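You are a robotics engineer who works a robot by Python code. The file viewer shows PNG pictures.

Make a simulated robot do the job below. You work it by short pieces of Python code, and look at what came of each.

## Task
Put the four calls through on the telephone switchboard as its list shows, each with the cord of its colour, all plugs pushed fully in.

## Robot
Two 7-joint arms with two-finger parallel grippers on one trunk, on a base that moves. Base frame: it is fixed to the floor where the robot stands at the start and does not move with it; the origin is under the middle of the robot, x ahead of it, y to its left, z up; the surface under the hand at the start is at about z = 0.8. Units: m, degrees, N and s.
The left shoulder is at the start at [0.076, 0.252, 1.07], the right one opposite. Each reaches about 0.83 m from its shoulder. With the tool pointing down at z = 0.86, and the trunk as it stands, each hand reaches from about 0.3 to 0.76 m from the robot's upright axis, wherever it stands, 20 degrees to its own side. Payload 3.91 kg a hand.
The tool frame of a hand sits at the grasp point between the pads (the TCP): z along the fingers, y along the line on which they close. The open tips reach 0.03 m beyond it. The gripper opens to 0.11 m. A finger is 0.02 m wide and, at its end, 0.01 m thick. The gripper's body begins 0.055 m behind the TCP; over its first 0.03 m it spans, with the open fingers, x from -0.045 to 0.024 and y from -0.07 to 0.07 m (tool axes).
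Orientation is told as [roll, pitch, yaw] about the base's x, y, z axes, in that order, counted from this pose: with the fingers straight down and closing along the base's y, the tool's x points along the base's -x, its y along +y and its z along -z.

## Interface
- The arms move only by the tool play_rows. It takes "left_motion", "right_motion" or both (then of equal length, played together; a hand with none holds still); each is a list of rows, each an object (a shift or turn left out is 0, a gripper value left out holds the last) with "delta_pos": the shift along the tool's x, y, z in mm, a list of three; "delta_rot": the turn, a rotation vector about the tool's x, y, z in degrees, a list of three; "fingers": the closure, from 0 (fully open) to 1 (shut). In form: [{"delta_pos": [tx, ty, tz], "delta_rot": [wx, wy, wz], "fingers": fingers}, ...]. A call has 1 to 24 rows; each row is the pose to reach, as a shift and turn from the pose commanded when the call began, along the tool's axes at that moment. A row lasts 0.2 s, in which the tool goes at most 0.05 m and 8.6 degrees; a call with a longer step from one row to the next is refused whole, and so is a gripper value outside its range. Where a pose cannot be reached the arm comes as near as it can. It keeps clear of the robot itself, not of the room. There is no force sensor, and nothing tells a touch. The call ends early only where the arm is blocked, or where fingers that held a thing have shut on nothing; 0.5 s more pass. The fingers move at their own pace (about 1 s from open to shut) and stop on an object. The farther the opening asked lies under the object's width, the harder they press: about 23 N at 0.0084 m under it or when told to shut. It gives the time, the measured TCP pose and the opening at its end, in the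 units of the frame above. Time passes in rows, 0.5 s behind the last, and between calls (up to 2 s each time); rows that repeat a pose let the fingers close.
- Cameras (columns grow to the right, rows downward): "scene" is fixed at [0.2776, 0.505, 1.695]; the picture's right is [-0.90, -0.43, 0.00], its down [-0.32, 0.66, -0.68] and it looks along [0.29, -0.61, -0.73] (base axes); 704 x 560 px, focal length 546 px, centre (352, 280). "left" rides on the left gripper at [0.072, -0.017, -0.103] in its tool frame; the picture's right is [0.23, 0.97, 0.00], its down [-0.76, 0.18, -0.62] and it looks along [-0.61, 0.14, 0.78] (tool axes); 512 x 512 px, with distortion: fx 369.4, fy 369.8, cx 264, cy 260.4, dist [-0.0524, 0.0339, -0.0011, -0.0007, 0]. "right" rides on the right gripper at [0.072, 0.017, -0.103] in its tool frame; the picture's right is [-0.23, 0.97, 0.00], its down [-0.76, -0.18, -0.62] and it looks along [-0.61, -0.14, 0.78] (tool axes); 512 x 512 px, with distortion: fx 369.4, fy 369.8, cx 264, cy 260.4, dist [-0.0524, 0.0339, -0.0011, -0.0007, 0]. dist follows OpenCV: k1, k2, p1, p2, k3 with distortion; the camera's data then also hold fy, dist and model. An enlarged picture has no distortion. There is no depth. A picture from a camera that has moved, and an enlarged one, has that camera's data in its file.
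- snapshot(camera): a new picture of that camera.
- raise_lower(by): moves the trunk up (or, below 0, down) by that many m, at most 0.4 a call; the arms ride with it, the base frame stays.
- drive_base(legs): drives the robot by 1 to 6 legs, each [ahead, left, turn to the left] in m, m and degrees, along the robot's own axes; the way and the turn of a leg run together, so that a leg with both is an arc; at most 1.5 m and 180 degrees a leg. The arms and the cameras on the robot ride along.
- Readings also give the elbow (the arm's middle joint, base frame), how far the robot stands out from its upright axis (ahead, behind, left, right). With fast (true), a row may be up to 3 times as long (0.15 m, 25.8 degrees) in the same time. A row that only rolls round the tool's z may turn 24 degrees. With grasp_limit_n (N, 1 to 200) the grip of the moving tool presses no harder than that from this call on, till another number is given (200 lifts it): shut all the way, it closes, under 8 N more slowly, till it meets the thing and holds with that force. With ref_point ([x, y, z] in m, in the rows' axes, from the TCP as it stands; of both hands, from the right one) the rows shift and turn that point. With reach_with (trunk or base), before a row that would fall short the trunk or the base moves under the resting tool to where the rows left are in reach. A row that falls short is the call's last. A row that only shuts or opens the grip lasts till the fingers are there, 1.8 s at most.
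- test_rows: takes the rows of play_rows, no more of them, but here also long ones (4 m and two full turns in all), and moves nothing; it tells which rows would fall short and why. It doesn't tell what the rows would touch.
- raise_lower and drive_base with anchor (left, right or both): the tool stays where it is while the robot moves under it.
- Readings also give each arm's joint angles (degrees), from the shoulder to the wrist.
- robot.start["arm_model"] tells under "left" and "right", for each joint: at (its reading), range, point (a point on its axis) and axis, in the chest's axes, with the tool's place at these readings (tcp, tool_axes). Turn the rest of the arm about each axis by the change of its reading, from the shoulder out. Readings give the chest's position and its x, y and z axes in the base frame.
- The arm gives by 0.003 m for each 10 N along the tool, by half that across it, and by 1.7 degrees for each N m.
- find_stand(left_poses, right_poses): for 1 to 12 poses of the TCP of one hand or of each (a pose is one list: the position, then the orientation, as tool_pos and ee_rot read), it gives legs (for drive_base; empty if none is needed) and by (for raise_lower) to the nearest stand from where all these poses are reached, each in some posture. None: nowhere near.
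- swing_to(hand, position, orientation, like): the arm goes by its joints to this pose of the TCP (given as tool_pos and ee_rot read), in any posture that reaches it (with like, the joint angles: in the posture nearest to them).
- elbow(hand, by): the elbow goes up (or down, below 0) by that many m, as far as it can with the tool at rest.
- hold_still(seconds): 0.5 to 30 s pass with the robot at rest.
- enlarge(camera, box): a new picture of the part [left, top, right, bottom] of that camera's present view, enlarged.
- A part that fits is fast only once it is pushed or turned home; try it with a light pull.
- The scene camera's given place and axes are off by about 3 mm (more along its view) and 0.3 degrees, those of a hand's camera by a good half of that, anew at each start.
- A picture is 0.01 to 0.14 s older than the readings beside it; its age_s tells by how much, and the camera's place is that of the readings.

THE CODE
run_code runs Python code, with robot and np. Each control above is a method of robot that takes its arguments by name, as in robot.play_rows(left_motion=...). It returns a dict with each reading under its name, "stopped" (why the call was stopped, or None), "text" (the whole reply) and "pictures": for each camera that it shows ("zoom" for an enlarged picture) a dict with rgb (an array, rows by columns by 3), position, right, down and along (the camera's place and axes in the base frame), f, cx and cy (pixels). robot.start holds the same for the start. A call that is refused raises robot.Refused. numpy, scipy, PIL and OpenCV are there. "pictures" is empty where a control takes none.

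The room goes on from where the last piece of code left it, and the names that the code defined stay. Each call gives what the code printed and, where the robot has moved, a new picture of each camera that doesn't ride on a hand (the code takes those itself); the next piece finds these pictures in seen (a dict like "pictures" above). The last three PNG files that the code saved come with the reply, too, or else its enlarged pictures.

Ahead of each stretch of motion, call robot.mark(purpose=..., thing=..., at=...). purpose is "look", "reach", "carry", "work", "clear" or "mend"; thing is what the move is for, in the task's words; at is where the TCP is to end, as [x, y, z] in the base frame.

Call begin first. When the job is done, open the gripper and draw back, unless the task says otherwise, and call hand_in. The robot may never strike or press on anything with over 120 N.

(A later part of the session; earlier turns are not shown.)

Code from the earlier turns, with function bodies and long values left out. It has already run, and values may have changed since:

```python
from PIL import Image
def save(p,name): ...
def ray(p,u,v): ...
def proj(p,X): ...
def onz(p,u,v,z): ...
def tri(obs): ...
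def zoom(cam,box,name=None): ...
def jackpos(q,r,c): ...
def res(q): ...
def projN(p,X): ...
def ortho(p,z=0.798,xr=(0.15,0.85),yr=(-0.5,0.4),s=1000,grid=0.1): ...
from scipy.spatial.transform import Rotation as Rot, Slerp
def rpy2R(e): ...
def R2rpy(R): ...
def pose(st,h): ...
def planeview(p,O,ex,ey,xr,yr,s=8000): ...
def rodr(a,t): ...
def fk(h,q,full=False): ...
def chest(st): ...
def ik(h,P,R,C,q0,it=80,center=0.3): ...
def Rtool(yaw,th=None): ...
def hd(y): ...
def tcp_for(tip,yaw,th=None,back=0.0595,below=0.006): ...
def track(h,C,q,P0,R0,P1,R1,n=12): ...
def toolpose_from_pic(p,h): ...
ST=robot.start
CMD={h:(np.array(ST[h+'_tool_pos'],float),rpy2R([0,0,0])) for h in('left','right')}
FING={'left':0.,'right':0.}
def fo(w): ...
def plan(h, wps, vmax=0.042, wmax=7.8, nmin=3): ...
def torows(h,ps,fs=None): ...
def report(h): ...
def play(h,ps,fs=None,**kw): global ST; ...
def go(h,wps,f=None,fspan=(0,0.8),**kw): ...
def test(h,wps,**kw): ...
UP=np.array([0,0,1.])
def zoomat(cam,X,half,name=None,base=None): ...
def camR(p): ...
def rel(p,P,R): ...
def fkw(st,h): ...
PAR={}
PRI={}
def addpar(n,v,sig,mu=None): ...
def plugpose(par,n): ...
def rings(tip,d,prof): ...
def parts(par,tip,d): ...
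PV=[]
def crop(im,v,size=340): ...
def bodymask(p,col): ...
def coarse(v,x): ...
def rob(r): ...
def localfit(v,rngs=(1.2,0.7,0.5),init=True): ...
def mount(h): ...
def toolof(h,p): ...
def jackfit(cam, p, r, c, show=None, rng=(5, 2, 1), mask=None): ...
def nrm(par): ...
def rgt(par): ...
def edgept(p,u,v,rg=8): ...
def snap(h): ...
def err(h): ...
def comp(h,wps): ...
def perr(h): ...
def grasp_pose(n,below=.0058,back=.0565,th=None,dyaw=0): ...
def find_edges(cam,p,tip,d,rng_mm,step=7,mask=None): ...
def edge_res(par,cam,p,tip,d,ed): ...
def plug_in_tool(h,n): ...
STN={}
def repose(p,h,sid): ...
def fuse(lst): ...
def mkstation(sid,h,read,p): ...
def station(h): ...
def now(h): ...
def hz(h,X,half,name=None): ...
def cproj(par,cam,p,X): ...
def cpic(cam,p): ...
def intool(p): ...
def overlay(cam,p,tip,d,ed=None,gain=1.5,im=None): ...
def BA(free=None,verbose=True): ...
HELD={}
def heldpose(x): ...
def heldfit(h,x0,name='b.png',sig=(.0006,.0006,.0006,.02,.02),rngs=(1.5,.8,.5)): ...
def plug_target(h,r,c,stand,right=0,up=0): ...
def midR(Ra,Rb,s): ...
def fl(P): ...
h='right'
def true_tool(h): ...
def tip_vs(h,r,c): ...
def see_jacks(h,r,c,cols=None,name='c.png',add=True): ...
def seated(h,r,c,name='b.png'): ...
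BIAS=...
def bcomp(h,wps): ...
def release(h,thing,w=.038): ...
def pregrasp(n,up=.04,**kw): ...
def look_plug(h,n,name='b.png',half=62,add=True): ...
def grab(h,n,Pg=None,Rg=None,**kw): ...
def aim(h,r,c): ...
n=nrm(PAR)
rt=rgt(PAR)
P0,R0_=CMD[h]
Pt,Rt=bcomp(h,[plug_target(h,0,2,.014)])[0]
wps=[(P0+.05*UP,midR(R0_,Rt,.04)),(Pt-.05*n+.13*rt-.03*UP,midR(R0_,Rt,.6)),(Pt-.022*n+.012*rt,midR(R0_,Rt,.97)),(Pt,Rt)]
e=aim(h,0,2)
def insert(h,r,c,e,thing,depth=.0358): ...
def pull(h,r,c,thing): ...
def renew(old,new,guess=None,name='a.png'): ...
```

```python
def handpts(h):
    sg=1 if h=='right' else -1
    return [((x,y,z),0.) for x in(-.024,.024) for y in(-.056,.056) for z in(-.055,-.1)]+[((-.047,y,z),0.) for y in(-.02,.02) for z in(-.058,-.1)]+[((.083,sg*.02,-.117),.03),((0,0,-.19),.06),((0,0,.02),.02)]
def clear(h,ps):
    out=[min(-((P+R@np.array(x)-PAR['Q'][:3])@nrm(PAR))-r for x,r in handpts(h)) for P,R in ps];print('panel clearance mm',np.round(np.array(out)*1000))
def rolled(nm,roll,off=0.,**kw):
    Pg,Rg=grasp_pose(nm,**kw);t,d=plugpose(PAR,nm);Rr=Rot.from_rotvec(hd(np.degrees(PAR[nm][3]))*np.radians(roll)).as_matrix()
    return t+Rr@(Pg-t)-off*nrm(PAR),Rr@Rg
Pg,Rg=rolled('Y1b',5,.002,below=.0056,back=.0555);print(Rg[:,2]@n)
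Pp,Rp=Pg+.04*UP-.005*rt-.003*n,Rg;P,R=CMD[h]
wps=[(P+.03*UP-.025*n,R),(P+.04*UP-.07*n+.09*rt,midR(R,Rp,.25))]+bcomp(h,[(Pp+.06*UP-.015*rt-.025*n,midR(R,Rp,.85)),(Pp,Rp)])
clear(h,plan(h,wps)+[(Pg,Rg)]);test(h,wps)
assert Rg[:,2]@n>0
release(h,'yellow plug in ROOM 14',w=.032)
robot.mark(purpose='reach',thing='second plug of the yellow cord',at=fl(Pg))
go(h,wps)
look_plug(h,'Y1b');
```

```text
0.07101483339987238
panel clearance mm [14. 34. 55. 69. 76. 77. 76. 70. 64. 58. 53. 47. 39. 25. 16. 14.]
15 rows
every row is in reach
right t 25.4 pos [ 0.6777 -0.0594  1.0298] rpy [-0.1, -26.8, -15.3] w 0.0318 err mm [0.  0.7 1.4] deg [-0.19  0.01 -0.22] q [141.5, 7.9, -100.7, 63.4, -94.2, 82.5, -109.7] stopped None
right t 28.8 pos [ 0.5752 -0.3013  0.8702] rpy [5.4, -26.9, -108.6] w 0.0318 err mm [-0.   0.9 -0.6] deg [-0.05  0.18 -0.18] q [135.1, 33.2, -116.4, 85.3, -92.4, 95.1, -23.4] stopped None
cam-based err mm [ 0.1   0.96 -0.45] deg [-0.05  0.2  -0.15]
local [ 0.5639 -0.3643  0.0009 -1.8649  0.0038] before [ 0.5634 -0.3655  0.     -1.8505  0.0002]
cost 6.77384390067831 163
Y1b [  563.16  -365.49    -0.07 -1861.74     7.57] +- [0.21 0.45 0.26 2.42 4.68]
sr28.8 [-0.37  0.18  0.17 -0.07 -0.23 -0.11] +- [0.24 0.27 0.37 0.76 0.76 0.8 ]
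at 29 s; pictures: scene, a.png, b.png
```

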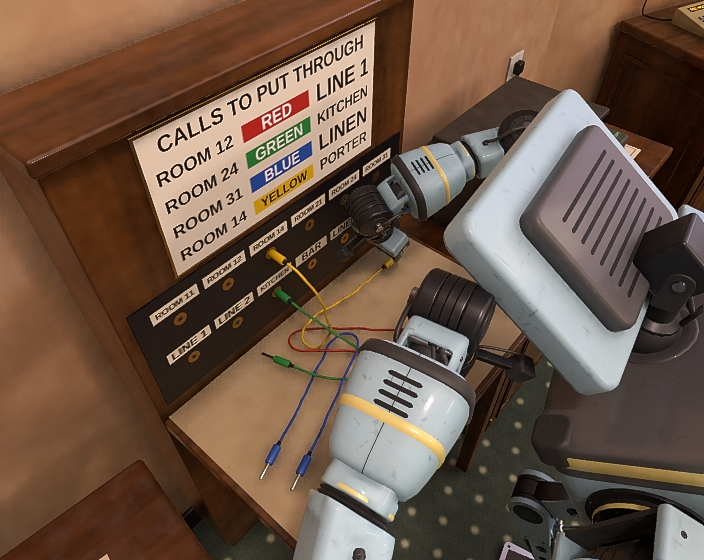

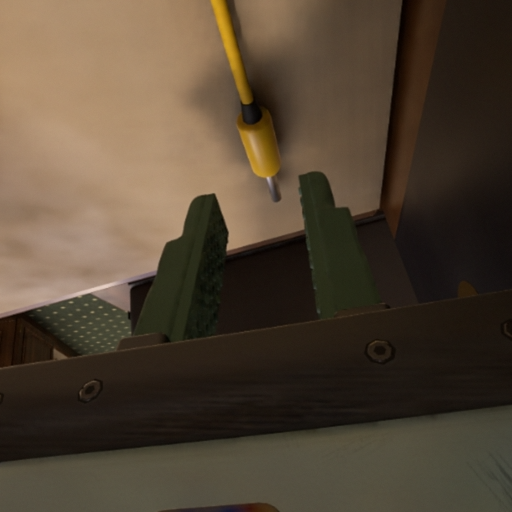

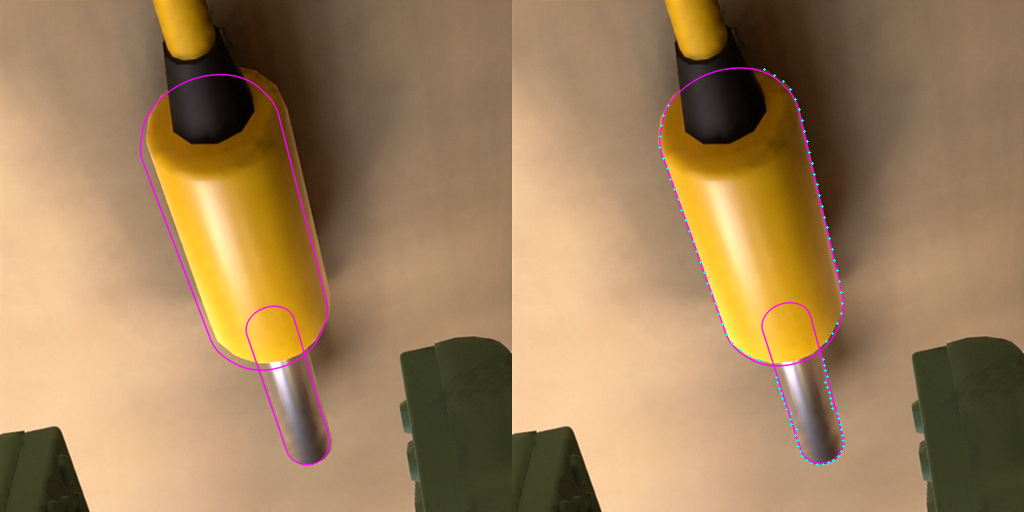

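```python
FREE=True
def station(h):
    sid='s%s%.1f'%(h[0],ST['time'])
    if sid not in STN:
        rd=pose(ST,h);cm=(CMD[h][0]+BIAS[h][0],BIAS[h][1]@CMD[h][1]);lst=[(*rd,1.,1.),(*toolof(h,snap(h)),.3,1.)]
        if np.linalg.norm(rd[0]-cm[0])<.003 and FREE: lst.append((*cm,3.,.3))
        STN[sid]=fuse(lst);addpar(sid,[0]*6,[.0004]*3+[.0008]*3)
    return sid
_seated=seated
def seated(h,r,c,name='b.png'):
    global FREE
    FREE=False;station(h);FREE=True;_seated(h,r,c,name)
print('fk err',(fkw(ST,h)[0]-CMD[h][0])*1000)
sid=station(h);del STN[sid];station(h);p=PV[-1]['p'];repose(p,h,sid);p.pop('Rc');BA(free=['Y1b',sid]);perr(h)
def grab(h,n,Pg=None,Rg=None,last=0.,**kw):
    if Pg is None: Pg,Rg=grasp_pose(n,**kw)
    w=comp(h,[(Pg+.014*UP-.0005*hd(np.degrees(PAR[n][3])),Rg),(Pg+last*UP,Rg),(Pg,Rg)])
    ps=plan(h,w[:2],vmax=.018);fs=[FING[h]]*len(ps)
    if last: ps.append(w[2]);fs.append(fo(.022))
    play(h,ps+[ps[-1]],fs+[1.0]);perr(h)
    tt,dd=plug_in_tool(h,n)
    HELD[h],_=heldfit(h,np.array([tt[0],0,tt[2],np.arcsin(dd[2]),0]),sig=(.0005,.0005,.0005,.005,.006));save(snap(h),'a.png')
Pg,Rg=rolled('Y1b',5,.002,below=.0057,back=.0555);clear(h,[(Pg,Rg)])
grab(h,'Y1b',Pg,Rg,last=.0015)
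```

```text
fk err [-1.2794 -0.274   0.7481]
cost 6.580365107315217 163
Y1b [  562.95  -365.63     0.06 -1860.83     4.3 ] +- [0.21 0.43 0.26 2.45 5.03]
sr28.8 [-0.24 -0.31 -0.    0.27 -0.12 -0.08] +- [0.24 0.27 0.37 0.77 0.76 0.8 ]
cam-based err mm [-0.58  0.51  0.51] deg [-0.05  0.17 -0.13]
panel clearance mm [14.]
right t 30.5 pos [ 0.5752 -0.3071  0.8325] rpy [5.7, -26.8, -109.2] w 0.0131 err mm [-1.5  1.2  1.4] deg [ 0.    0.06 -0.13] q [131.1, 33.2, -117.3, 83.9, -95.0, 91.6, -22.6] stopped None
cam-based err mm [-1.01  0.55  1.03] deg [-0.01  0.02 -0.09]
corner back 55.4 below 5.2 tip [-42.1961   2.2673  47.514 ] dir [-0.8936 -0.0003  0.4489]
held tip mm [-41.85  -0.21  47.46] pitch,yaw [26.58  0.09] | prior [-42.2    0.    47.51] [26.67  0.  ]
at 31 s; pictures: scene, b.png, a.png
```

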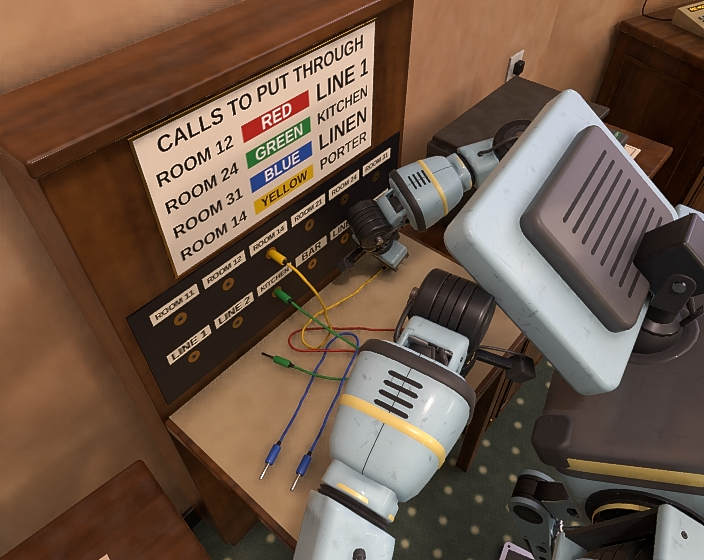

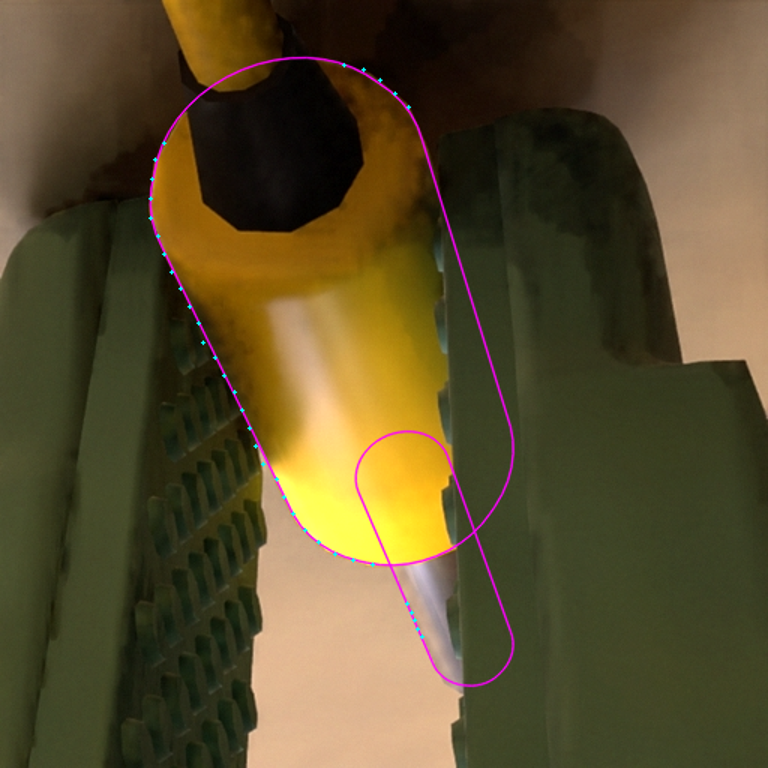

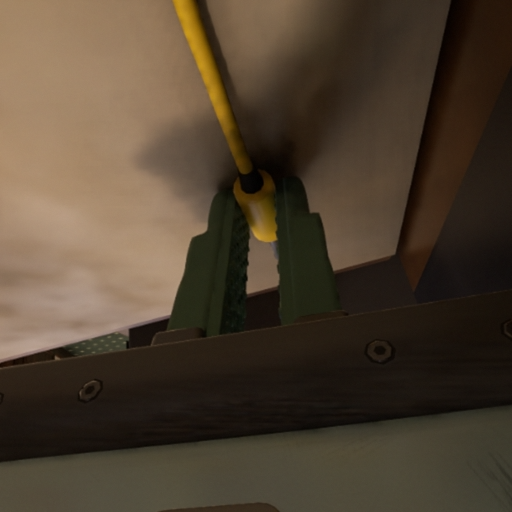

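```python
def tipclear(h,ps): print('tip clearance',np.round([-(P+R@HELD[h][:3]-PAR['Q'][:3])@nrm(PAR)*1000 for P,R in ps]))
P0,R0_=CMD[h];Pt,Rt=bcomp(h,[plug_target(h,1,5,.014)])[0]
wps=[(P0+.035*UP-.014*n,midR(R0_,Rt,.04)),(Pt-.022*n-.015*rt-.012*UP,midR(R0_,Rt,.6)),(Pt,Rt)]
ps=plan(h,wps,vmax=.03);clear(h,ps);tipclear(h,ps);test(h,wps,vmax=.03)
robot.mark(purpose='carry',thing='yellow plug to the PORTER jack',at=fl(plug_target(h,1,5,.014)[0]))
go(h,wps,vmax=.03)
e=aim(h,1,5)
```

```text
panel clearance mm [18. 28. 34. 39. 44. 49. 54. 59. 64. 64. 61. 56. 51. 45. 43.]
tip clearance [69. 75. 74. 70. 66. 61. 57. 52. 47. 41. 35. 28. 21. 16. 13.]
15 rows
every row is in reach
right t 34.0 pos [ 0.5615 -0.3387  0.9254] rpy [0.0, -26.8, -15.3] w 0.0131 err mm [-1.3  0.9  0.9] deg [-0.16 -0.21 -0.08] q [148.3, 59.0, -119.0, 111.7, -105.2, 69.2, -109.3] stopped None
cam-based err mm [-1.05  0.45  0.89] deg [-0.15 -0.13 -0.05]
held tip mm [-41.81  -0.23  47.36] pitch,yaw [26.53 -0.02] | prior [-41.85  -0.21  47.46] [26.58  0.09]
jack LINEN offset mm (right,up,radius) [ 0.27  0.07 12.17] 120
jack PORTER offset mm (right,up,radius) [ 0.38  0.1  12.21] 35
cost 0.21888391089043427 10
sr34.0 [ 0.31 -0.12  0.11  0.04  0.09  0.02] +- [0.21 0.18 0.33 0.77 0.77 0.75]
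tip in -14.02 right -0.43 up 0.00 mm; dir right -0.00 up 0.14 deg
tip in -14.10 right -0.40 up 0.07 mm; dir right 0.11 up 0.19 deg
at 34 s; pictures: scene, a.png, b.png, c.png
```

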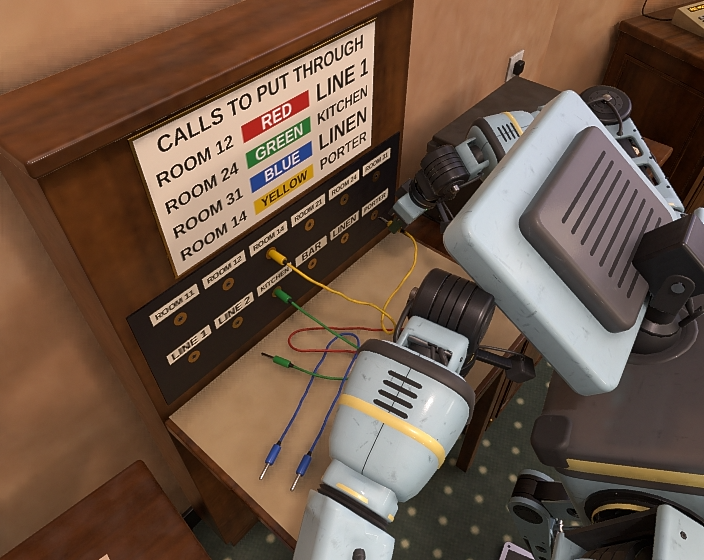

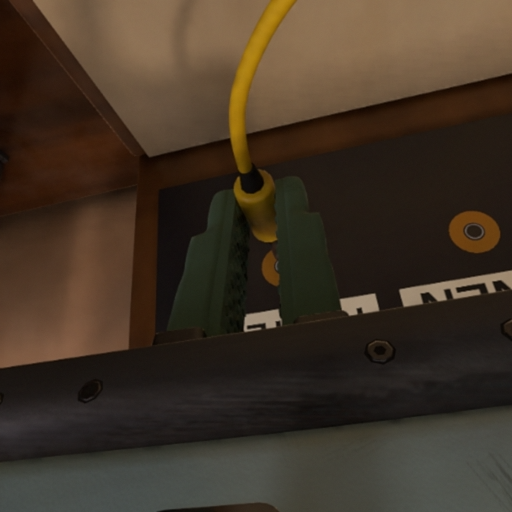

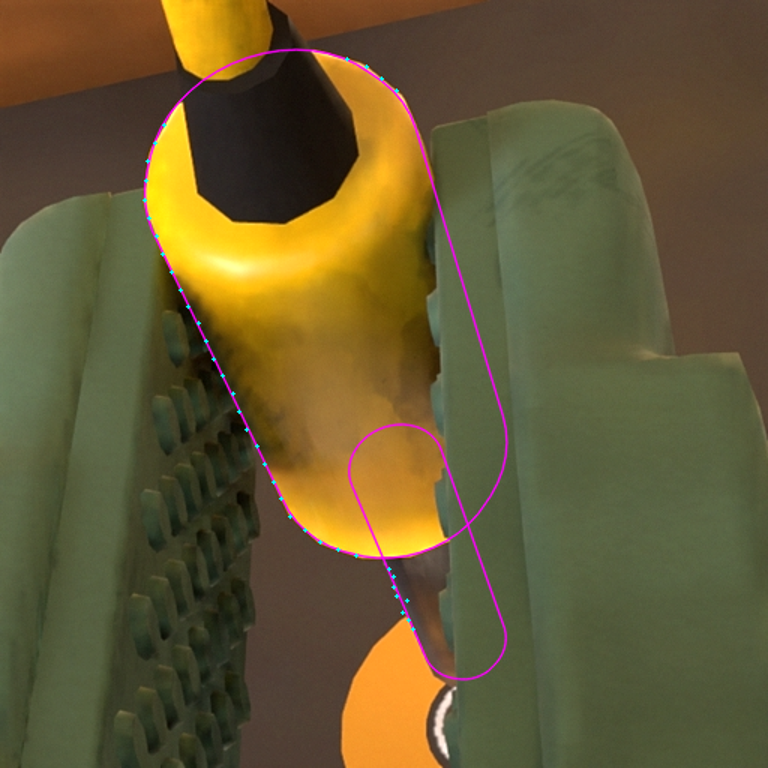

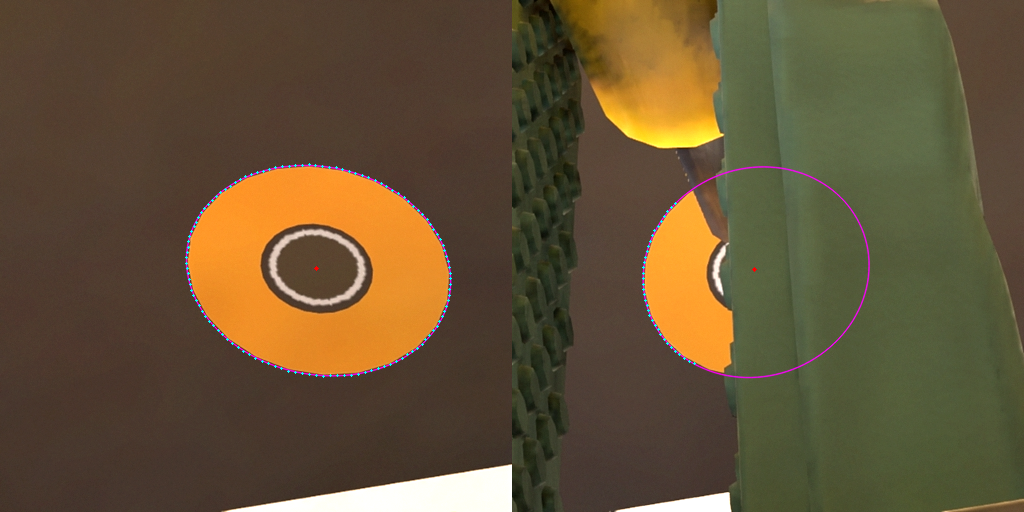

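```python
insert(h,1,5,e,'push the yellow plug into PORTER')
zoomat('scene',jackpos(PAR['Q'],1,5),35,'a.png');
```

```text
right t 36.0 pos [ 0.6027 -0.3511  0.9257] rpy [-0.1, -25.8, -15.4] w 0.0131 err mm [-8.1  1.9  1.3] deg [ 0.02  0.78 -0.22] q [145.1, 54.6, -117.3, 100.2, -101.4, 67.0, -116.7] stopped None
cam-based err mm [-8.12  1.99  1.22] deg [ 0.02  0.77 -0.09]
jack LINEN offset mm (right,up,radius) [ 0.4   0.18 12.2 ] 65
tip in 27.90 right 0.48 up -0.53 mm; dir right 0.15 up -0.72 deg
at 36 s; pictures: scene, c.png, b.png, a.png
```

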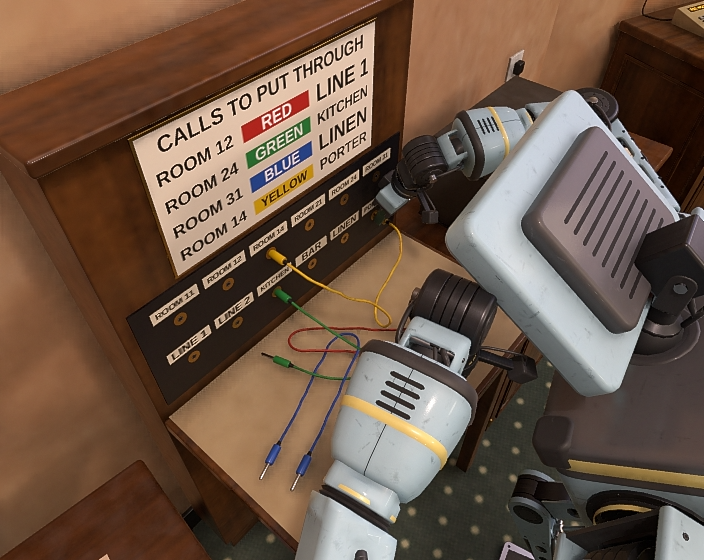

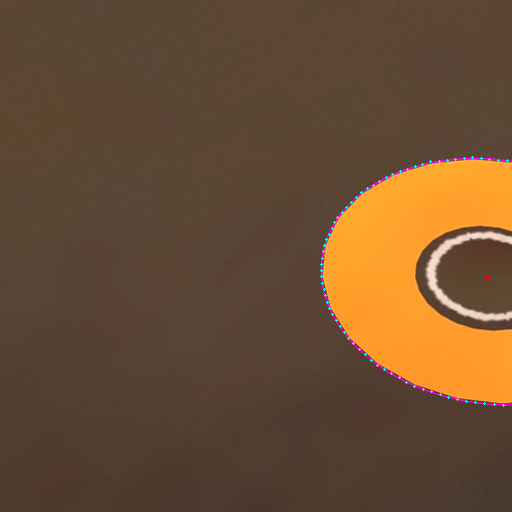

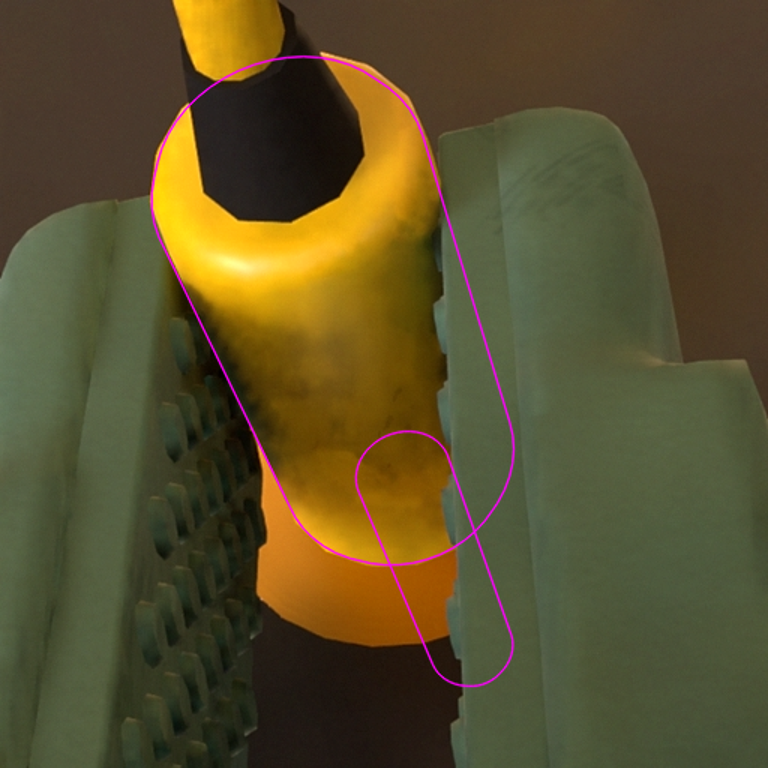

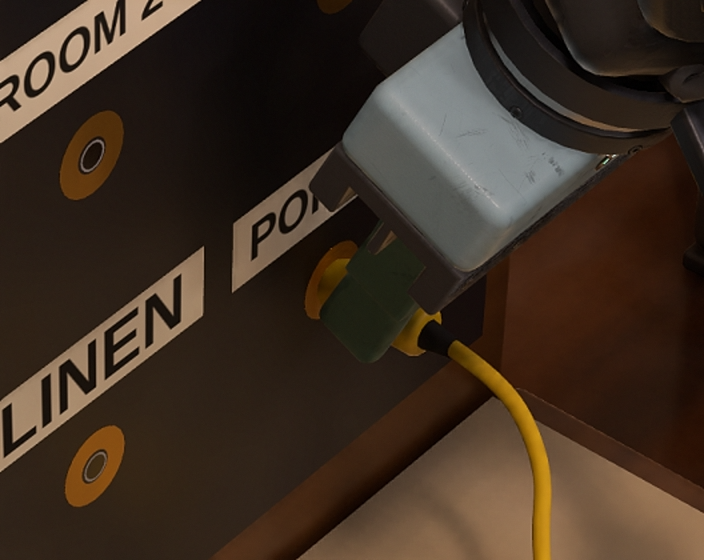

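```python
P,R=CMD[h];play(h,[(P+.0015*n,R)]);seated(h,1,5)
zoomat('scene',jackpos(PAR['Q'],1,5),35,'a.png');
```

```text
right t 36.5 pos [ 0.6028 -0.3511  0.9258] rpy [-0.2, -25.4, -15.3] w 0.0131 err mm [-9.5  2.3  1.4] deg [ 0.04  1.19 -0.16] q [145.0, 54.4, -117.3, 99.9, -101.0, 67.2, -116.9] stopped None
cam-based err mm [-9.34  2.61  1.2 ] deg [-0.02  1.11 -0.09]
jack LINEN offset mm (right,up,radius) [ 0.12 -0.09 12.22] 64
tip in 28.11 right 0.43 up -0.72 mm; dir right 0.16 up -1.04 deg
at 37 s; pictures: scene, c.png, b.png, a.png
```

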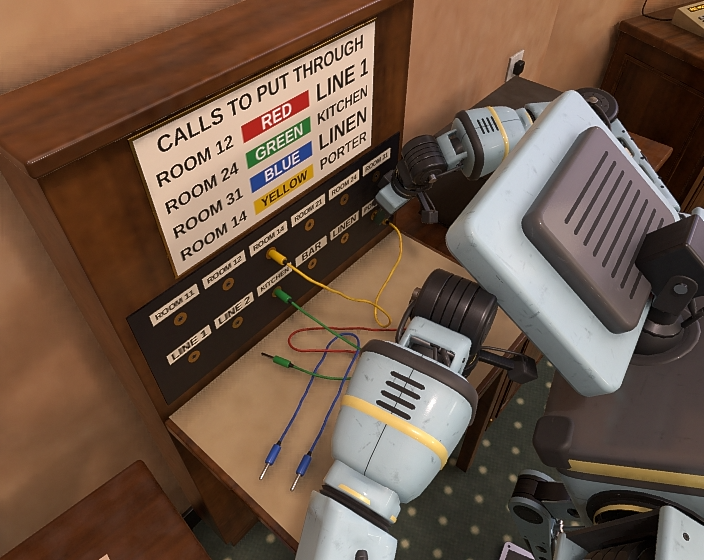

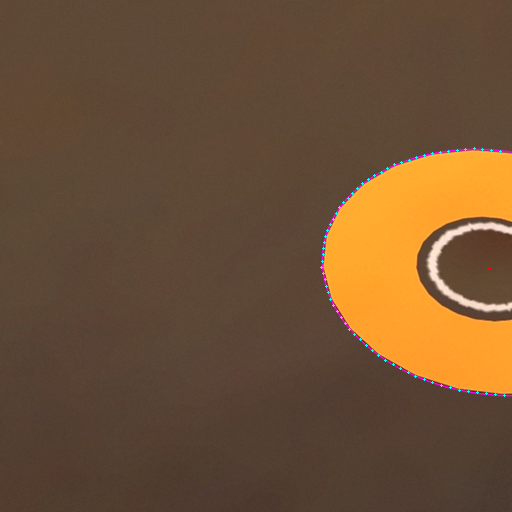

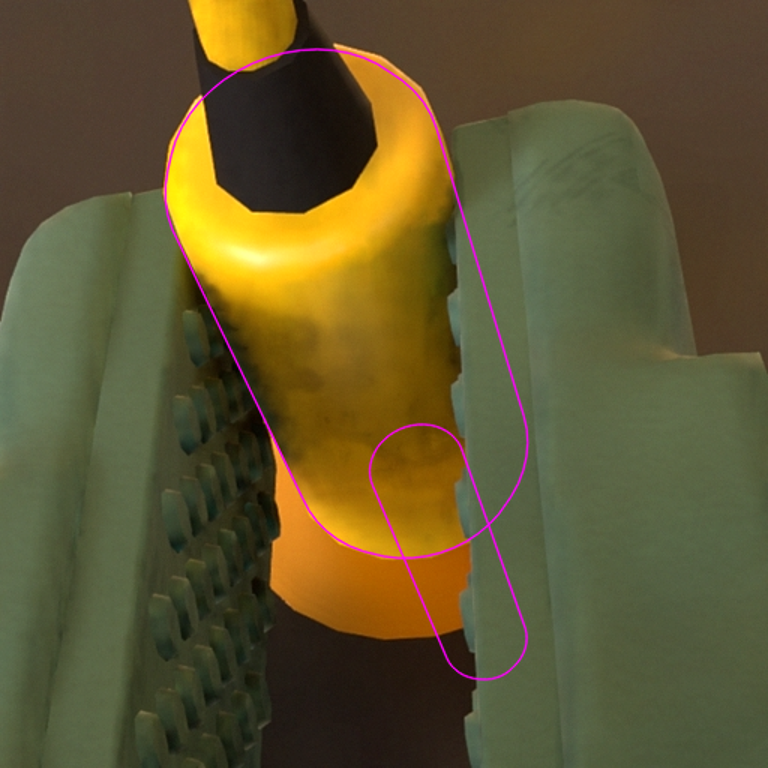

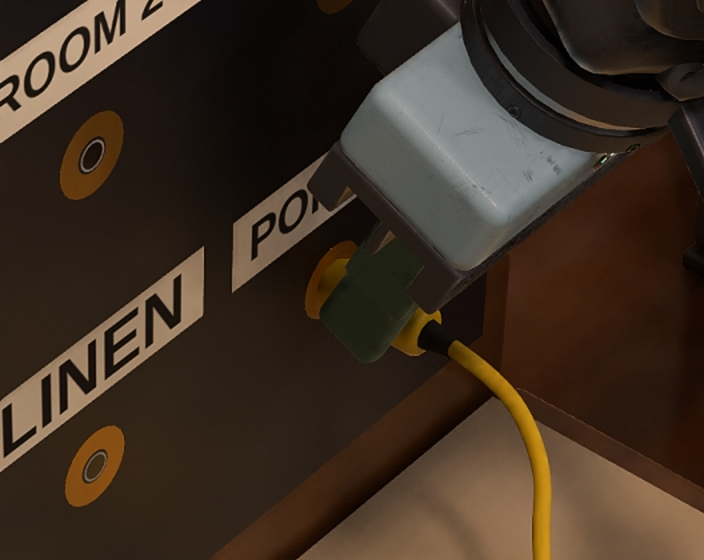

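```python
pull(h,1,5,'light pull on the yellow plug in PORTER')
renew('B2','B2b');renew('B1','B1b',name='b.png')
Zs2=zoom('scene',[220,200,460,420],'c.png')
C=chest(ST)
Pp,Rp=pregrasp('B2b',up=.10)
for q0 in([135,0,-100,80,90,-45,-20],[140,3,-125,80,90,-45,-20],[120,0,-70,80,90,-45,-20]):
    q,e_=ik(h,Pp,Rp,C,q0);print(np.round(q),e_, C[0]+C[1]@fk(h,q,True)[2][3])
qt,_=ik(h,Pp,Rp,C,[135,0,-105,80,90,-45,-20])
P,R=CMD[h];Pr=P+.08*UP-.10*n
qs,_=ik(h,Pr,R,C,ST['right_joint angles']);print(qs)
ps=[]
for s in np.linspace(0,1,13):
    p,Rr,pts,_=fk(h,qs+(qt-qs)*s,True);p=C[0]+C[1]@p;Rr=C[1]@Rr;ps.append((p,Rr));u=(Pp-Pr)/np.linalg.norm(Pp-Pr)
    print(round(s,2),p,'z',np.round(Rr[:,2],2),'cam',p+Rr@[.083,.02,-.117],'dev',round(np.linalg.norm(np.cross(p-Pr,u)),3))
clear(h,ps)
print(robot.test_rows(right_motion=torows(h,[(Pr,R),(Pp,Rp)]))['text'])
```

```text
right t 37.3 pos [ 0.6023 -0.3511  0.9254] rpy [0.1, -26.9, -15.4] w 0.0131 err mm [ 0.2 -0.4  1. ] deg [-0.1  -0.33 -0.13] q [145.2, 55.3, -117.3, 101.8, -103.1, 66.9, -115.2] stopped None
cam-based err mm [ 0.35 -0.29  0.82] deg [-0.18 -0.34 -0.1 ]
jack LINEN offset mm (right,up,radius) [ 0.33  0.15 12.19] 65
tip in 28.12 right 0.47 up 0.22 mm; dir right 0.16 up 0.40 deg
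cost 0.6489284666017902 61
B2b [ 517.34  225.67    0.   1625.41   -0.04] +- [0.27 0.36 0.3  5.85 5.98]
was [ 0.5174  0.2258 -0.      1.6246  0.0012]
cost 0.5760207512627371 61
B1b [ 572.99  231.78    0.   1637.25   -0.13] +- [0.36 0.35 0.3  6.89 5.94]
was [ 0.573   0.232   0.      1.6494 -0.0011]
[129.  -2. -95.  71. 109. -62. -23.] 8.489380161546604e-06 [ 0.4062 -0.2112  1.1097]
[ 133.   -2. -101.   71.  116.  -58.  -25.] 9.623565429732421e-06 [ 0.4028 -0.2084  1.1298]
[122.  -2. -85.  71.  99. -69. -21.] 8.498387036863263e-06 [ 0.4086 -0.2113  1.0759]
[ 145.1213   65.0202  -97.6156  121.5418  -99.6752   87.7916 -108.9452]
0.0 [ 0.5056 -0.3245  1.0044] z [ 0.43 -0.12 -0.89] cam [ 0.3887 -0.2721  1.072 ] dev 0.0
0.08 [ 0.5002 -0.2385  0.9972] z [ 0.29  0.22 -0.93] cam [ 0.3968 -0.2163  1.0962] dev 0.01
0.17 [ 0.4908 -0.1561  1.013 ] z [ 0.13  0.52 -0.84] cam [ 0.4109 -0.1666  1.1333] dev 0.039
0.25 [ 0.4883 -0.084   1.0472] z [ 0.02  0.76 -0.65] cam [ 0.4373 -0.1274  1.1757] dev 0.082
0.33 [ 0.5001 -0.026   1.0897] z [-0.01  0.92 -0.4 ] cam [ 0.4784 -0.1001  1.2122] dev 0.13
0.42 [0.5284 0.0174 1.1274] z [ 0.07  0.98 -0.18] cam [ 0.5302 -0.0833  1.2315] dev 0.173
0.5 [0.5687 0.0482 1.1484] z [ 0.22  0.97 -0.03] cam [ 0.5839 -0.0729  1.2264] dev 0.205
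0.58 [0.6113 0.0703 1.1449] z [ 0.4   0.91 -0.01] cam [ 0.6275 -0.0642  1.196 ] dev 0.219
0.67 [0.6438 0.0882 1.116 ] z [ 0.55  0.83 -0.12] cam [ 0.6503 -0.0532  1.1467] dev 0.213
0.75 [0.6548 0.1053 1.0677] z [ 0.6   0.73 -0.33] cam [ 0.646  -0.0375  1.0901] dev 0.186
0.83 [0.6372 0.1234 1.0117] z [ 0.52  0.64 -0.57] cam [ 0.6153 -0.017   1.0399] dev 0.139
0.92 [0.5904 0.1421 0.9621] z [ 0.3   0.55 -0.78] cam [0.5653 0.0068 1.0073] dev 0.075
1.0 [0.5209 0.1595 0.9316] z [-0.02  0.45 -0.89] cam [0.5079 0.0315 0.9981] dev 0.0
panel clearance mm [102. 125. 127. 116. 107. 102.  91.  51.  32.  41.  76. 120. 156.]
right hand would fall short: row 2 (row 2: joint 7 at its end (1 is at the shoulder); short by 0.094 m and 21.0 degrees; another posture of the arm reaches the last pose; with reach_with the robot looks for a place from which the rows are in reach)
at 37 s; pictures: scene, a.png, b.png, c.png
```

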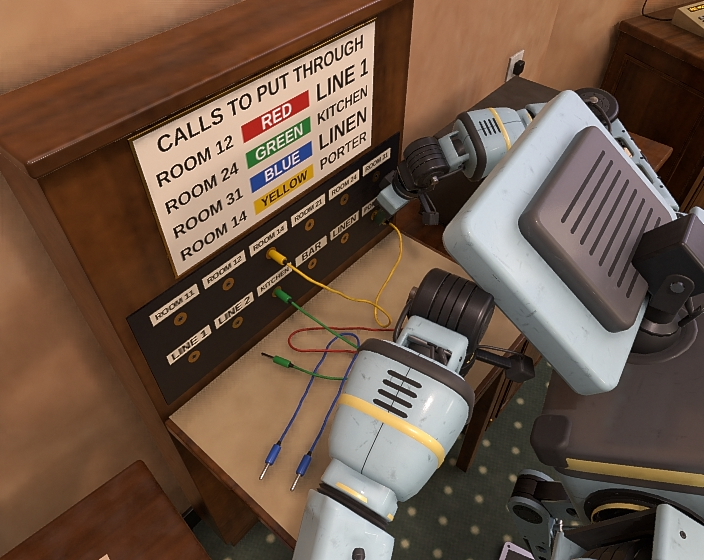

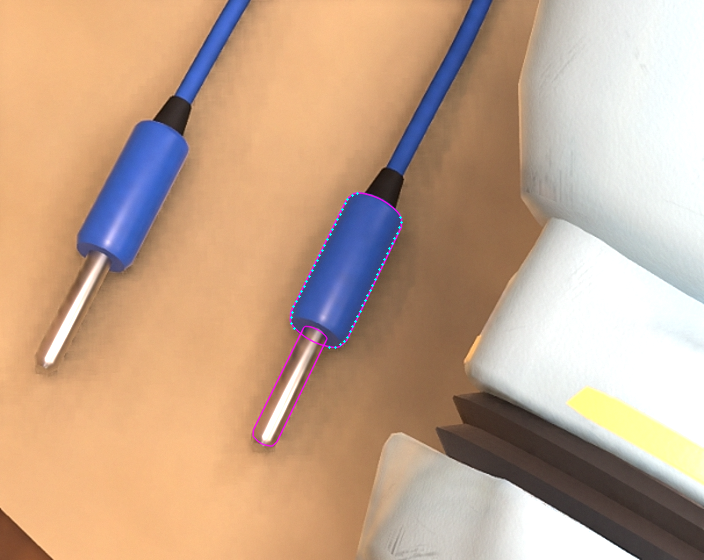

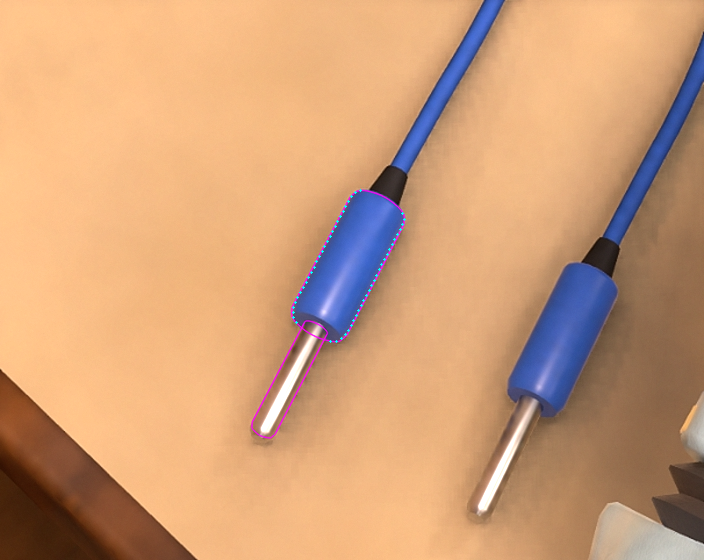

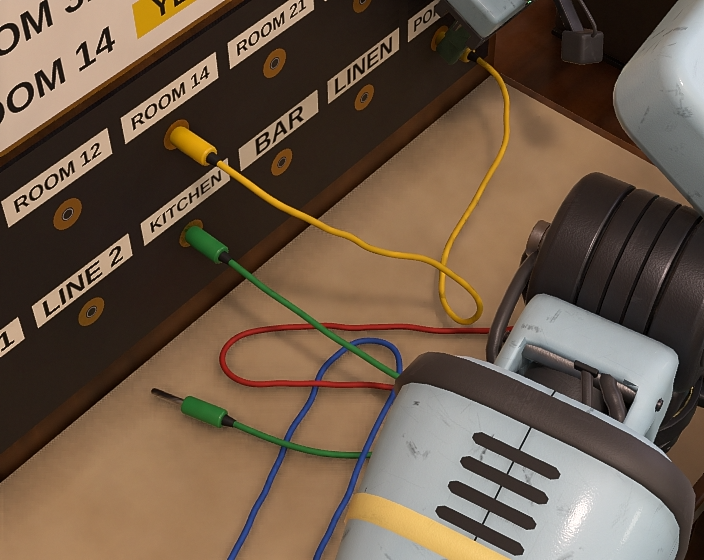

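```python
def armspheres(h,q,C):
    p,R,pts,_=fk(h,q,True);p=C[0]+C[1]@p;R=C[1]@R;pts=C[0]+pts@C[1].T
    S=[(p+R@np.array(x),r) for x,r in handpts(h)]+[(pts[3]+(pts[5]-pts[3])*s,.06) for s in(0,.25,.5,.75)]+[(p-.1*R[:,2],.05)]
    return np.array([s[0] for s in S]),np.array([s[1] for s in S]),p,R
LS=armspheres('left',ST['left_joint angles'],C)
j14=jackpos(PAR['Q'],0,2);cordpts=np.array([j14-.04*n,j14-.08*n-.015*UP,j14-.12*n-.05*UP+.01*rt,j14-.16*n-.09*UP+.04*rt,j14-.2*n-.13*UP+.08*rt])
def evalswing(A,B,show=False):
    qs,e1=ik(h,*A,C,ST['right_joint angles']);qt,e2=ik(h,*B,C,[135,0,-105,80,90,-45,-20]);u=(B[0]-A[0]);L=np.linalg.norm(u);u=u/L;out=[]
    for s in np.linspace(0,1,15):
        X,r,p,R=armspheres(h,qs+(qt-qs)*s,C)
        out.append([(-(X-PAR['Q'][:3])@n-r).min(),(np.linalg.norm(X[:,None]-LS[0][None],axis=2)-r[:,None]-LS[1][None]).min(),(np.linalg.norm(X[:,None]-cordpts[None],axis=2)-r[:,None]).min(),-np.linalg.norm(p-A[0]-np.clip((p-A[0])@u,0,L)*u)])
    print(np.round(np.min(out,0),3),np.round(qs),np.round(qt),round(e1+e2,4));return qs,qt
for A in [((.49,-.30,1.02),0,27),((.47,-.22,1.04),30,40),((.47,-.15,1.05),45,50)]:
    for B in [((.52,.16,.93),93,27),((.49,.12,.98),93,40),((.49,.07,1.01),85,50),((.50,.13,.97),93,45)]:
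        print(A,B,end=' ');evalswing((np.array(A[0]),Rtool(*A[1:])),(np.array(B[0]),Rtool(*B[1:])))
```

```text
((0.49, -0.3, 1.02), 0, 27) ((0.52, 0.16, 0.93), 93, 27) [ 0.038  0.092  0.034 -0.224] [ 145.   66.  -94.  125.  -95.   85. -122.] [130.  -2. -96.  72. 110. -61. -23.] 0.0
((0.49, -0.3, 1.02), 0, 27) ((0.49, 0.12, 0.98), 93, 40) [ 0.07   0.088  0.059 -0.193] [ 145.   66.  -94.  125.  -95.   85. -122.] [132.  13. -93.  91. 112. -51. -20.] 0.0
((0.49, -0.3, 1.02), 0, 27) ((0.49, 0.07, 1.01), 85, 50) [ 0.088  0.097  0.088 -0.168] [ 145.   66.  -94.  125.  -95.   85. -122.] [132.  26. -92. 104. 108. -41. -11.] 0.0
((0.49, -0.3, 1.02), 0, 27) ((0.5, 0.13, 0.97), 93, 45) [ 0.063  0.098  0.04  -0.189] [ 145.   66.  -94.  125.  -95.   85. -122.] [128.  13. -92.  89. 112. -47. -23.] 0.0
((0.47, -0.22, 1.04), 30, 40) ((0.52, 0.16, 0.93), 93, 27) [ 0.048  0.092  0.036 -0.214] [ 145.   68.  -91.  133.  -94.   67. -140.] [130.  -2. -96.  72. 110. -61. -23.] 0.0
((0.47, -0.22, 1.04), 30, 40) ((0.49, 0.12, 0.98), 93, 40) [ 0.08   0.088  0.063 -0.183] [ 145.   68.  -91.  133.  -94.   67. -140.] [132.  13. -93.  91. 112. -51. -20.] 0.0001
((0.47, -0.22, 1.04), 30, 40) ((0.49, 0.07, 1.01), 85, 50) [ 0.098  0.088  0.092 -0.161] [ 145.   68.  -91.  133.  -94.   67. -140.] [132.  26. -92. 104. 108. -41. -11.] 0.0001
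((0.47, -0.22, 1.04), 30, 40) ((0.5, 0.13, 0.97), 93, 45) [ 0.073  0.093  0.044 -0.178] [ 145.   68.  -91.  133.  -94.   67. -140.] [128.  13. -92.  89. 112. -47. -23.] 0.0001
((0.47, -0.15, 1.05), 45, 50) ((0.52, 0.16, 0.93), 93, 27) [ 0.055  0.092  0.038 -0.196] [ 145.   63.  -94.  134.  -97.   51. -145.] [130.  -2. -96.  72. 110. -61. -23.] 0.0
((0.47, -0.15, 1.05), 45, 50) ((0.49, 0.12, 0.98), 93, 40) [ 0.085  0.088  0.063 -0.164] [ 145.   63.  -94.  134.  -97.   51. -145.] [132.  13. -93.  91. 112. -51. -20.] 0.0001
((0.47, -0.15, 1.05), 45, 50) ((0.49, 0.07, 1.01), 85, 50) [ 0.1    0.082  0.09  -0.141] [ 145.   63.  -94.  134.  -97.   51. -145.] [132.  26. -92. 104. 108. -41. -11.] 0.0001
((0.47, -0.15, 1.05), 45, 50) ((0.5, 0.13, 0.97), 93, 45) [ 0.077  0.091  0.045 -0.158] [ 145.   63.  -94.  134.  -97.   51. -145.] [128.  13. -92.  89. 112. -47. -23.] 0.0001
at 37 s; pictures: none, as the robot has not moved
```

```python
A=(np.array([.49,-.30,1.02]),Rtool(0,27));B=(np.array([.49,.07,1.01]),Rtool(85,50))
qs,qt=evalswing(A,B)
P,R=CMD[h]
release(h,'yellow plug in PORTER',w=.036)
go(h,[(P+.035*UP-.025*n,R),A])
robot.mark(purpose='reach',thing='first plug of the blue cord',at=fl(grasp_pose('B2b')[0]))
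try:
    ST=robot.swing_to(hand=h,position=fl(B[0]),orientation=fl(R2rpy(B[1])),like=fl(qt));CMD[h]=B;report(h);print(ST['text'])
except robot.Refused as ex: print('refused',ex)
save(snap(h),'a.png');save(snap('left'),'b.png')
```

```text
[ 0.088  0.097  0.088 -0.168] [ 145.   66.  -94.  125.  -95.   85. -122.] [132.  26. -92. 104. 108. -41. -11.] 0.0
right t 38.2 pos [ 0.6008 -0.3508  0.9252] rpy [-0.1, -26.5, -15.3] w 0.0363 err mm [-1.3 -0.1  0.8] deg [-0.16  0.11 -0.12] q [145.3, 55.4, -117.2, 101.8, -102.7, 67.2, -115.5] stopped None
right t 39.8 pos [ 0.4883 -0.2995  1.0206] rpy [-0.2, -26.9, 0.1] w 0.0363 err mm [-1.7  0.5  0.6] deg [-0.18  0.1   0.01] q [150.1, 66.0, -99.5, 124.5, -94.4, 83.2, -121.3] stopped None
right t 45.7 pos [0.4907 0.0709 1.0092] rpy [0.2, -49.9, 84.9] w 0.0363 err mm [ 0.7  0.9 -0.8] deg [-0.09  0.14  0.05] q [130.5, 25.7, -89.9, 103.5, 106.5, -42.5, -10.3] stopped None
time: 45.7
left_tool_pos: [0.336, 0.1426, 1.0786]
left_ee_rot: [0.0, -0.1, 0.0]
left_grip_width: 0.1103
left_joint angles: [141.7, 38.2, -70.5, 125.6, 122.3, -105.1, 94.5]
left_elbow: [0.3363, 0.4358, 1.175]
right_tool_pos: [0.4907, 0.0709, 1.0092]
right_ee_rot: [0.2, -49.9, 84.9]
right_grip_width: 0.0363
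right_joint angles: [130.5, 25.7, -89.9, 103.5, 106.5, -42.5, -10.3]
right_elbow: [0.3837, -0.3683, 1.118]
trunk travel left (down, up): [-0.334, 0.181]
robot x, y, heading: [0.0013, -0.0012, -0.1]
stands out: [0.544, 0.31, 0.508, 0.426]
chest position: [0.0572, -0.001, 1.0805]
chest axes: [[0.8499, 0.0, -0.5269], [0.0, 1.0, 0.0], [0.5269, 0.0, 0.8499]]
at 46 s; pictures: scene, a.png, b.png
```

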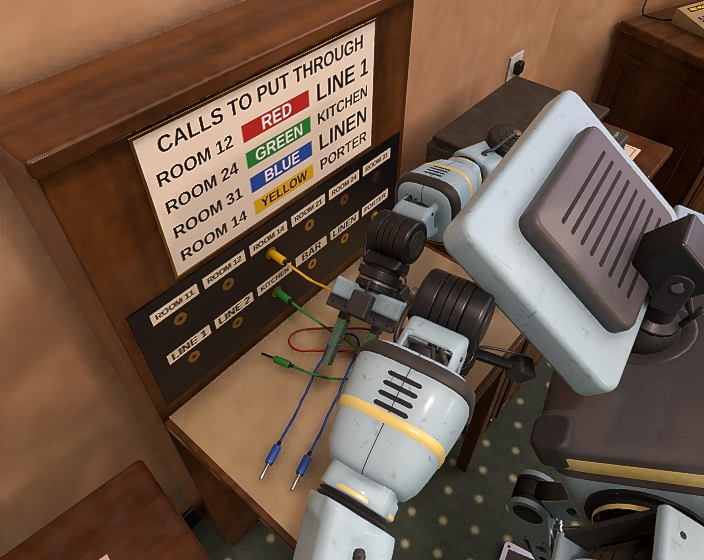

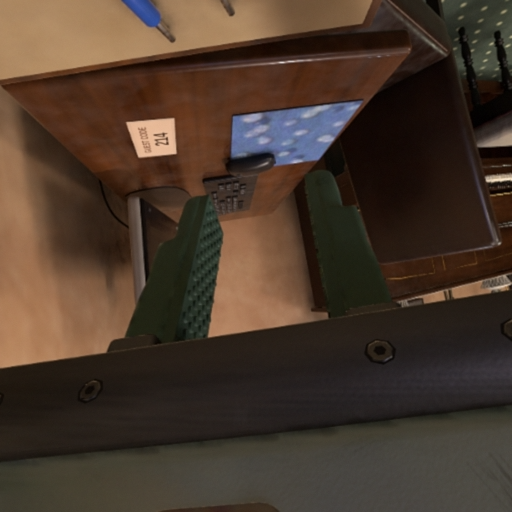

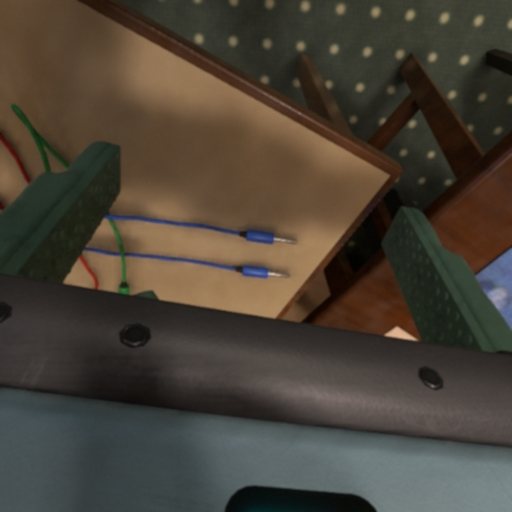

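```python
BIAS['right']=(np.array([0.,0.,0.]),np.eye(3))
Pp,Rp=pregrasp('B2b',back=.056)
wps=[(Pp+.05*UP-.018*hd(93),midR(CMD[h][1],Rp,.85)),(Pp,Rp)]
test(h,wps)
go(h,wps)
print('fk err',(fkw(ST,h)[0]-CMD[h][0])*1000)
look_plug(h,'B2b');
```

```text
6 rows
every row is in reach
right t 47.2 pos [0.521  0.1609 0.8717] rpy [-0.1, -27.0, 93.1] w 0.0363 err mm [0.1 0.9 0.1] deg [ 0.   -0.09 -0.07] q [123.9, -2.3, -98.5, 71.0, 105.5, -57.5, -24.0] stopped None
fk err [-1.2796 -1.2307 -0.529 ]
cam-based err mm [0.02 0.14 0.05] deg [ 0.01 -0.13 -0.01]
local [0.5166 0.2245 0.0019 1.6274 0.0056] before [ 0.5173  0.2257  0.      1.6254 -0.    ]
cost 6.192640589299735 163
B2b [ 517.19  225.72    0.14 1627.66    0.93] +- [0.15 0.29 0.26 2.48 5.24]
sr47.2 [-0.4  -0.07  0.12  0.07 -0.33 -0.07] +- [0.19 0.3  0.37 0.77 0.76 0.8 ]
at 47 s; pictures: scene, a.png, b.png
```

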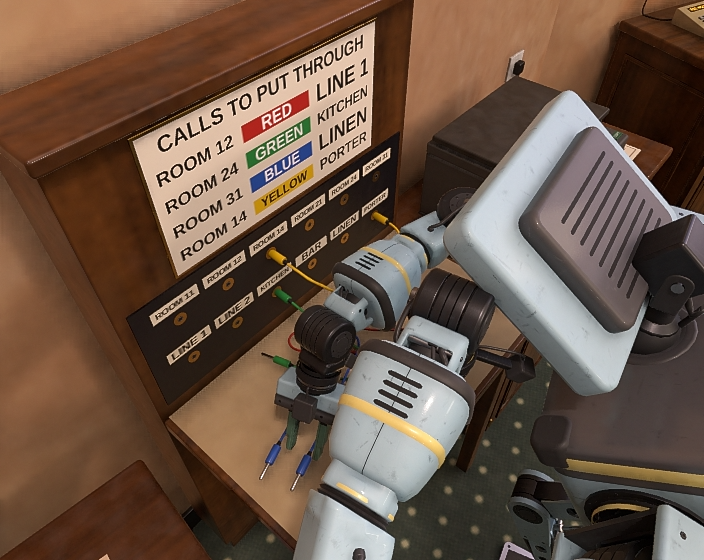

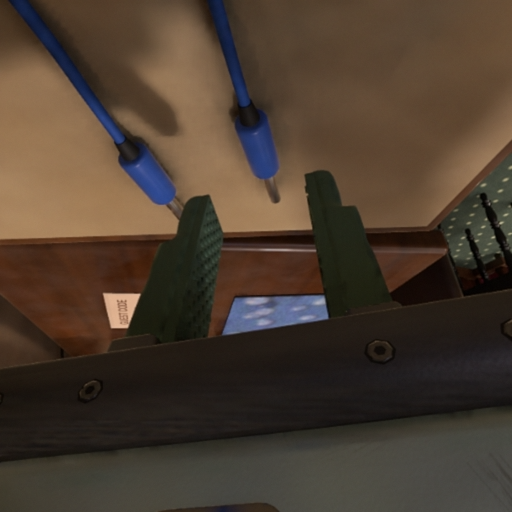

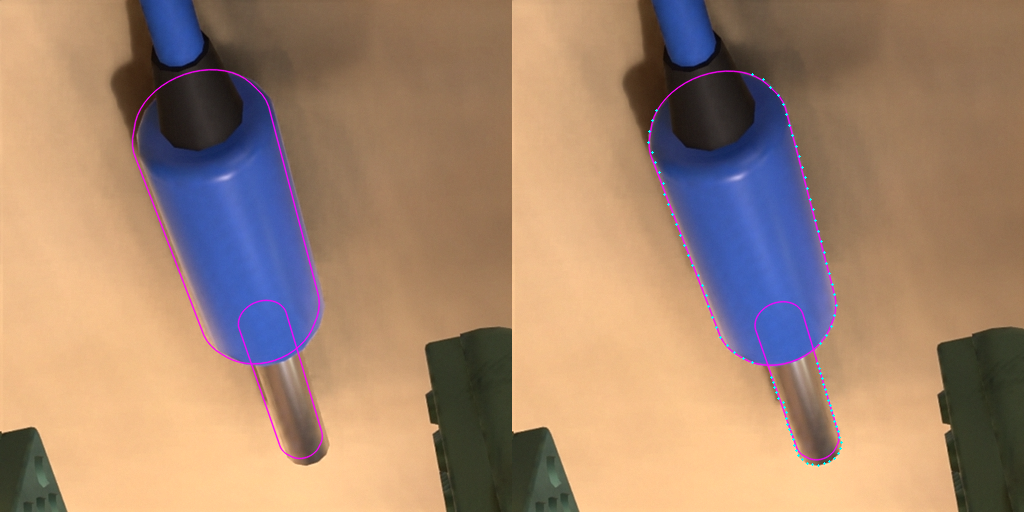

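```python
grab(h,'B2b',back=.056,below=.006)
P0,R0_=CMD[h];Pt,Rt=bcomp(h,[plug_target(h,1,4,.014)])[0]
wps=[(P0+.05*UP+[0,-.006,0],midR(R0_,Rt,.03)),(np.array([.505,.07,.99]),midR(R0_,Rt,.3)),(np.array([.495,-.08,1.03]),midR(R0_,Rt,.62)),(Pt-.04*n-.025*rt+.045*UP,midR(R0_,Rt,.95)),(Pt,Rt)]
ps=plan(h,wps,vmax=.035);clear(h,ps);tipclear(h,ps);test(h,wps,vmax=.035)
```

```text
right t 49.1 pos [0.5199 0.1657 0.8323] rpy [0.3, -26.8, 93.0] w 0.0138 err mm [-0.7 -0.2  1. ] deg [-0.21  0.12 -0.13] q [120.2, -4.2, -101.2, 68.1, 104.5, -54.5, -25.6] stopped None
cam-based err mm [-0.11 -0.15  0.21] deg [-0.19  0.06 -0.08]
corner back 56.4 below 5.8 tip [-43.5345  -0.1462  46.9903] dir [-0.8929  0.0014  0.4503]
held tip mm [-43.52  -0.37  46.86] pitch,yaw [26.71 -0.23] | prior [-43.53   0.    46.99] [26.76  0.  ]
panel clearance mm [158. 160. 167. 175. 183. 182. 180. 178. 176. 174. 171. 168. 155. 134.
 112.  90.  69.  53.  45.]
tip clearance [263. 260. 253. 244. 236. 227. 216. 203. 191. 178. 165. 151. 131. 107.
  83.  60.  38.  22.  14.]
19 rows
every row is in reach
at 49 s; pictures: scene, b.png, a.png
```

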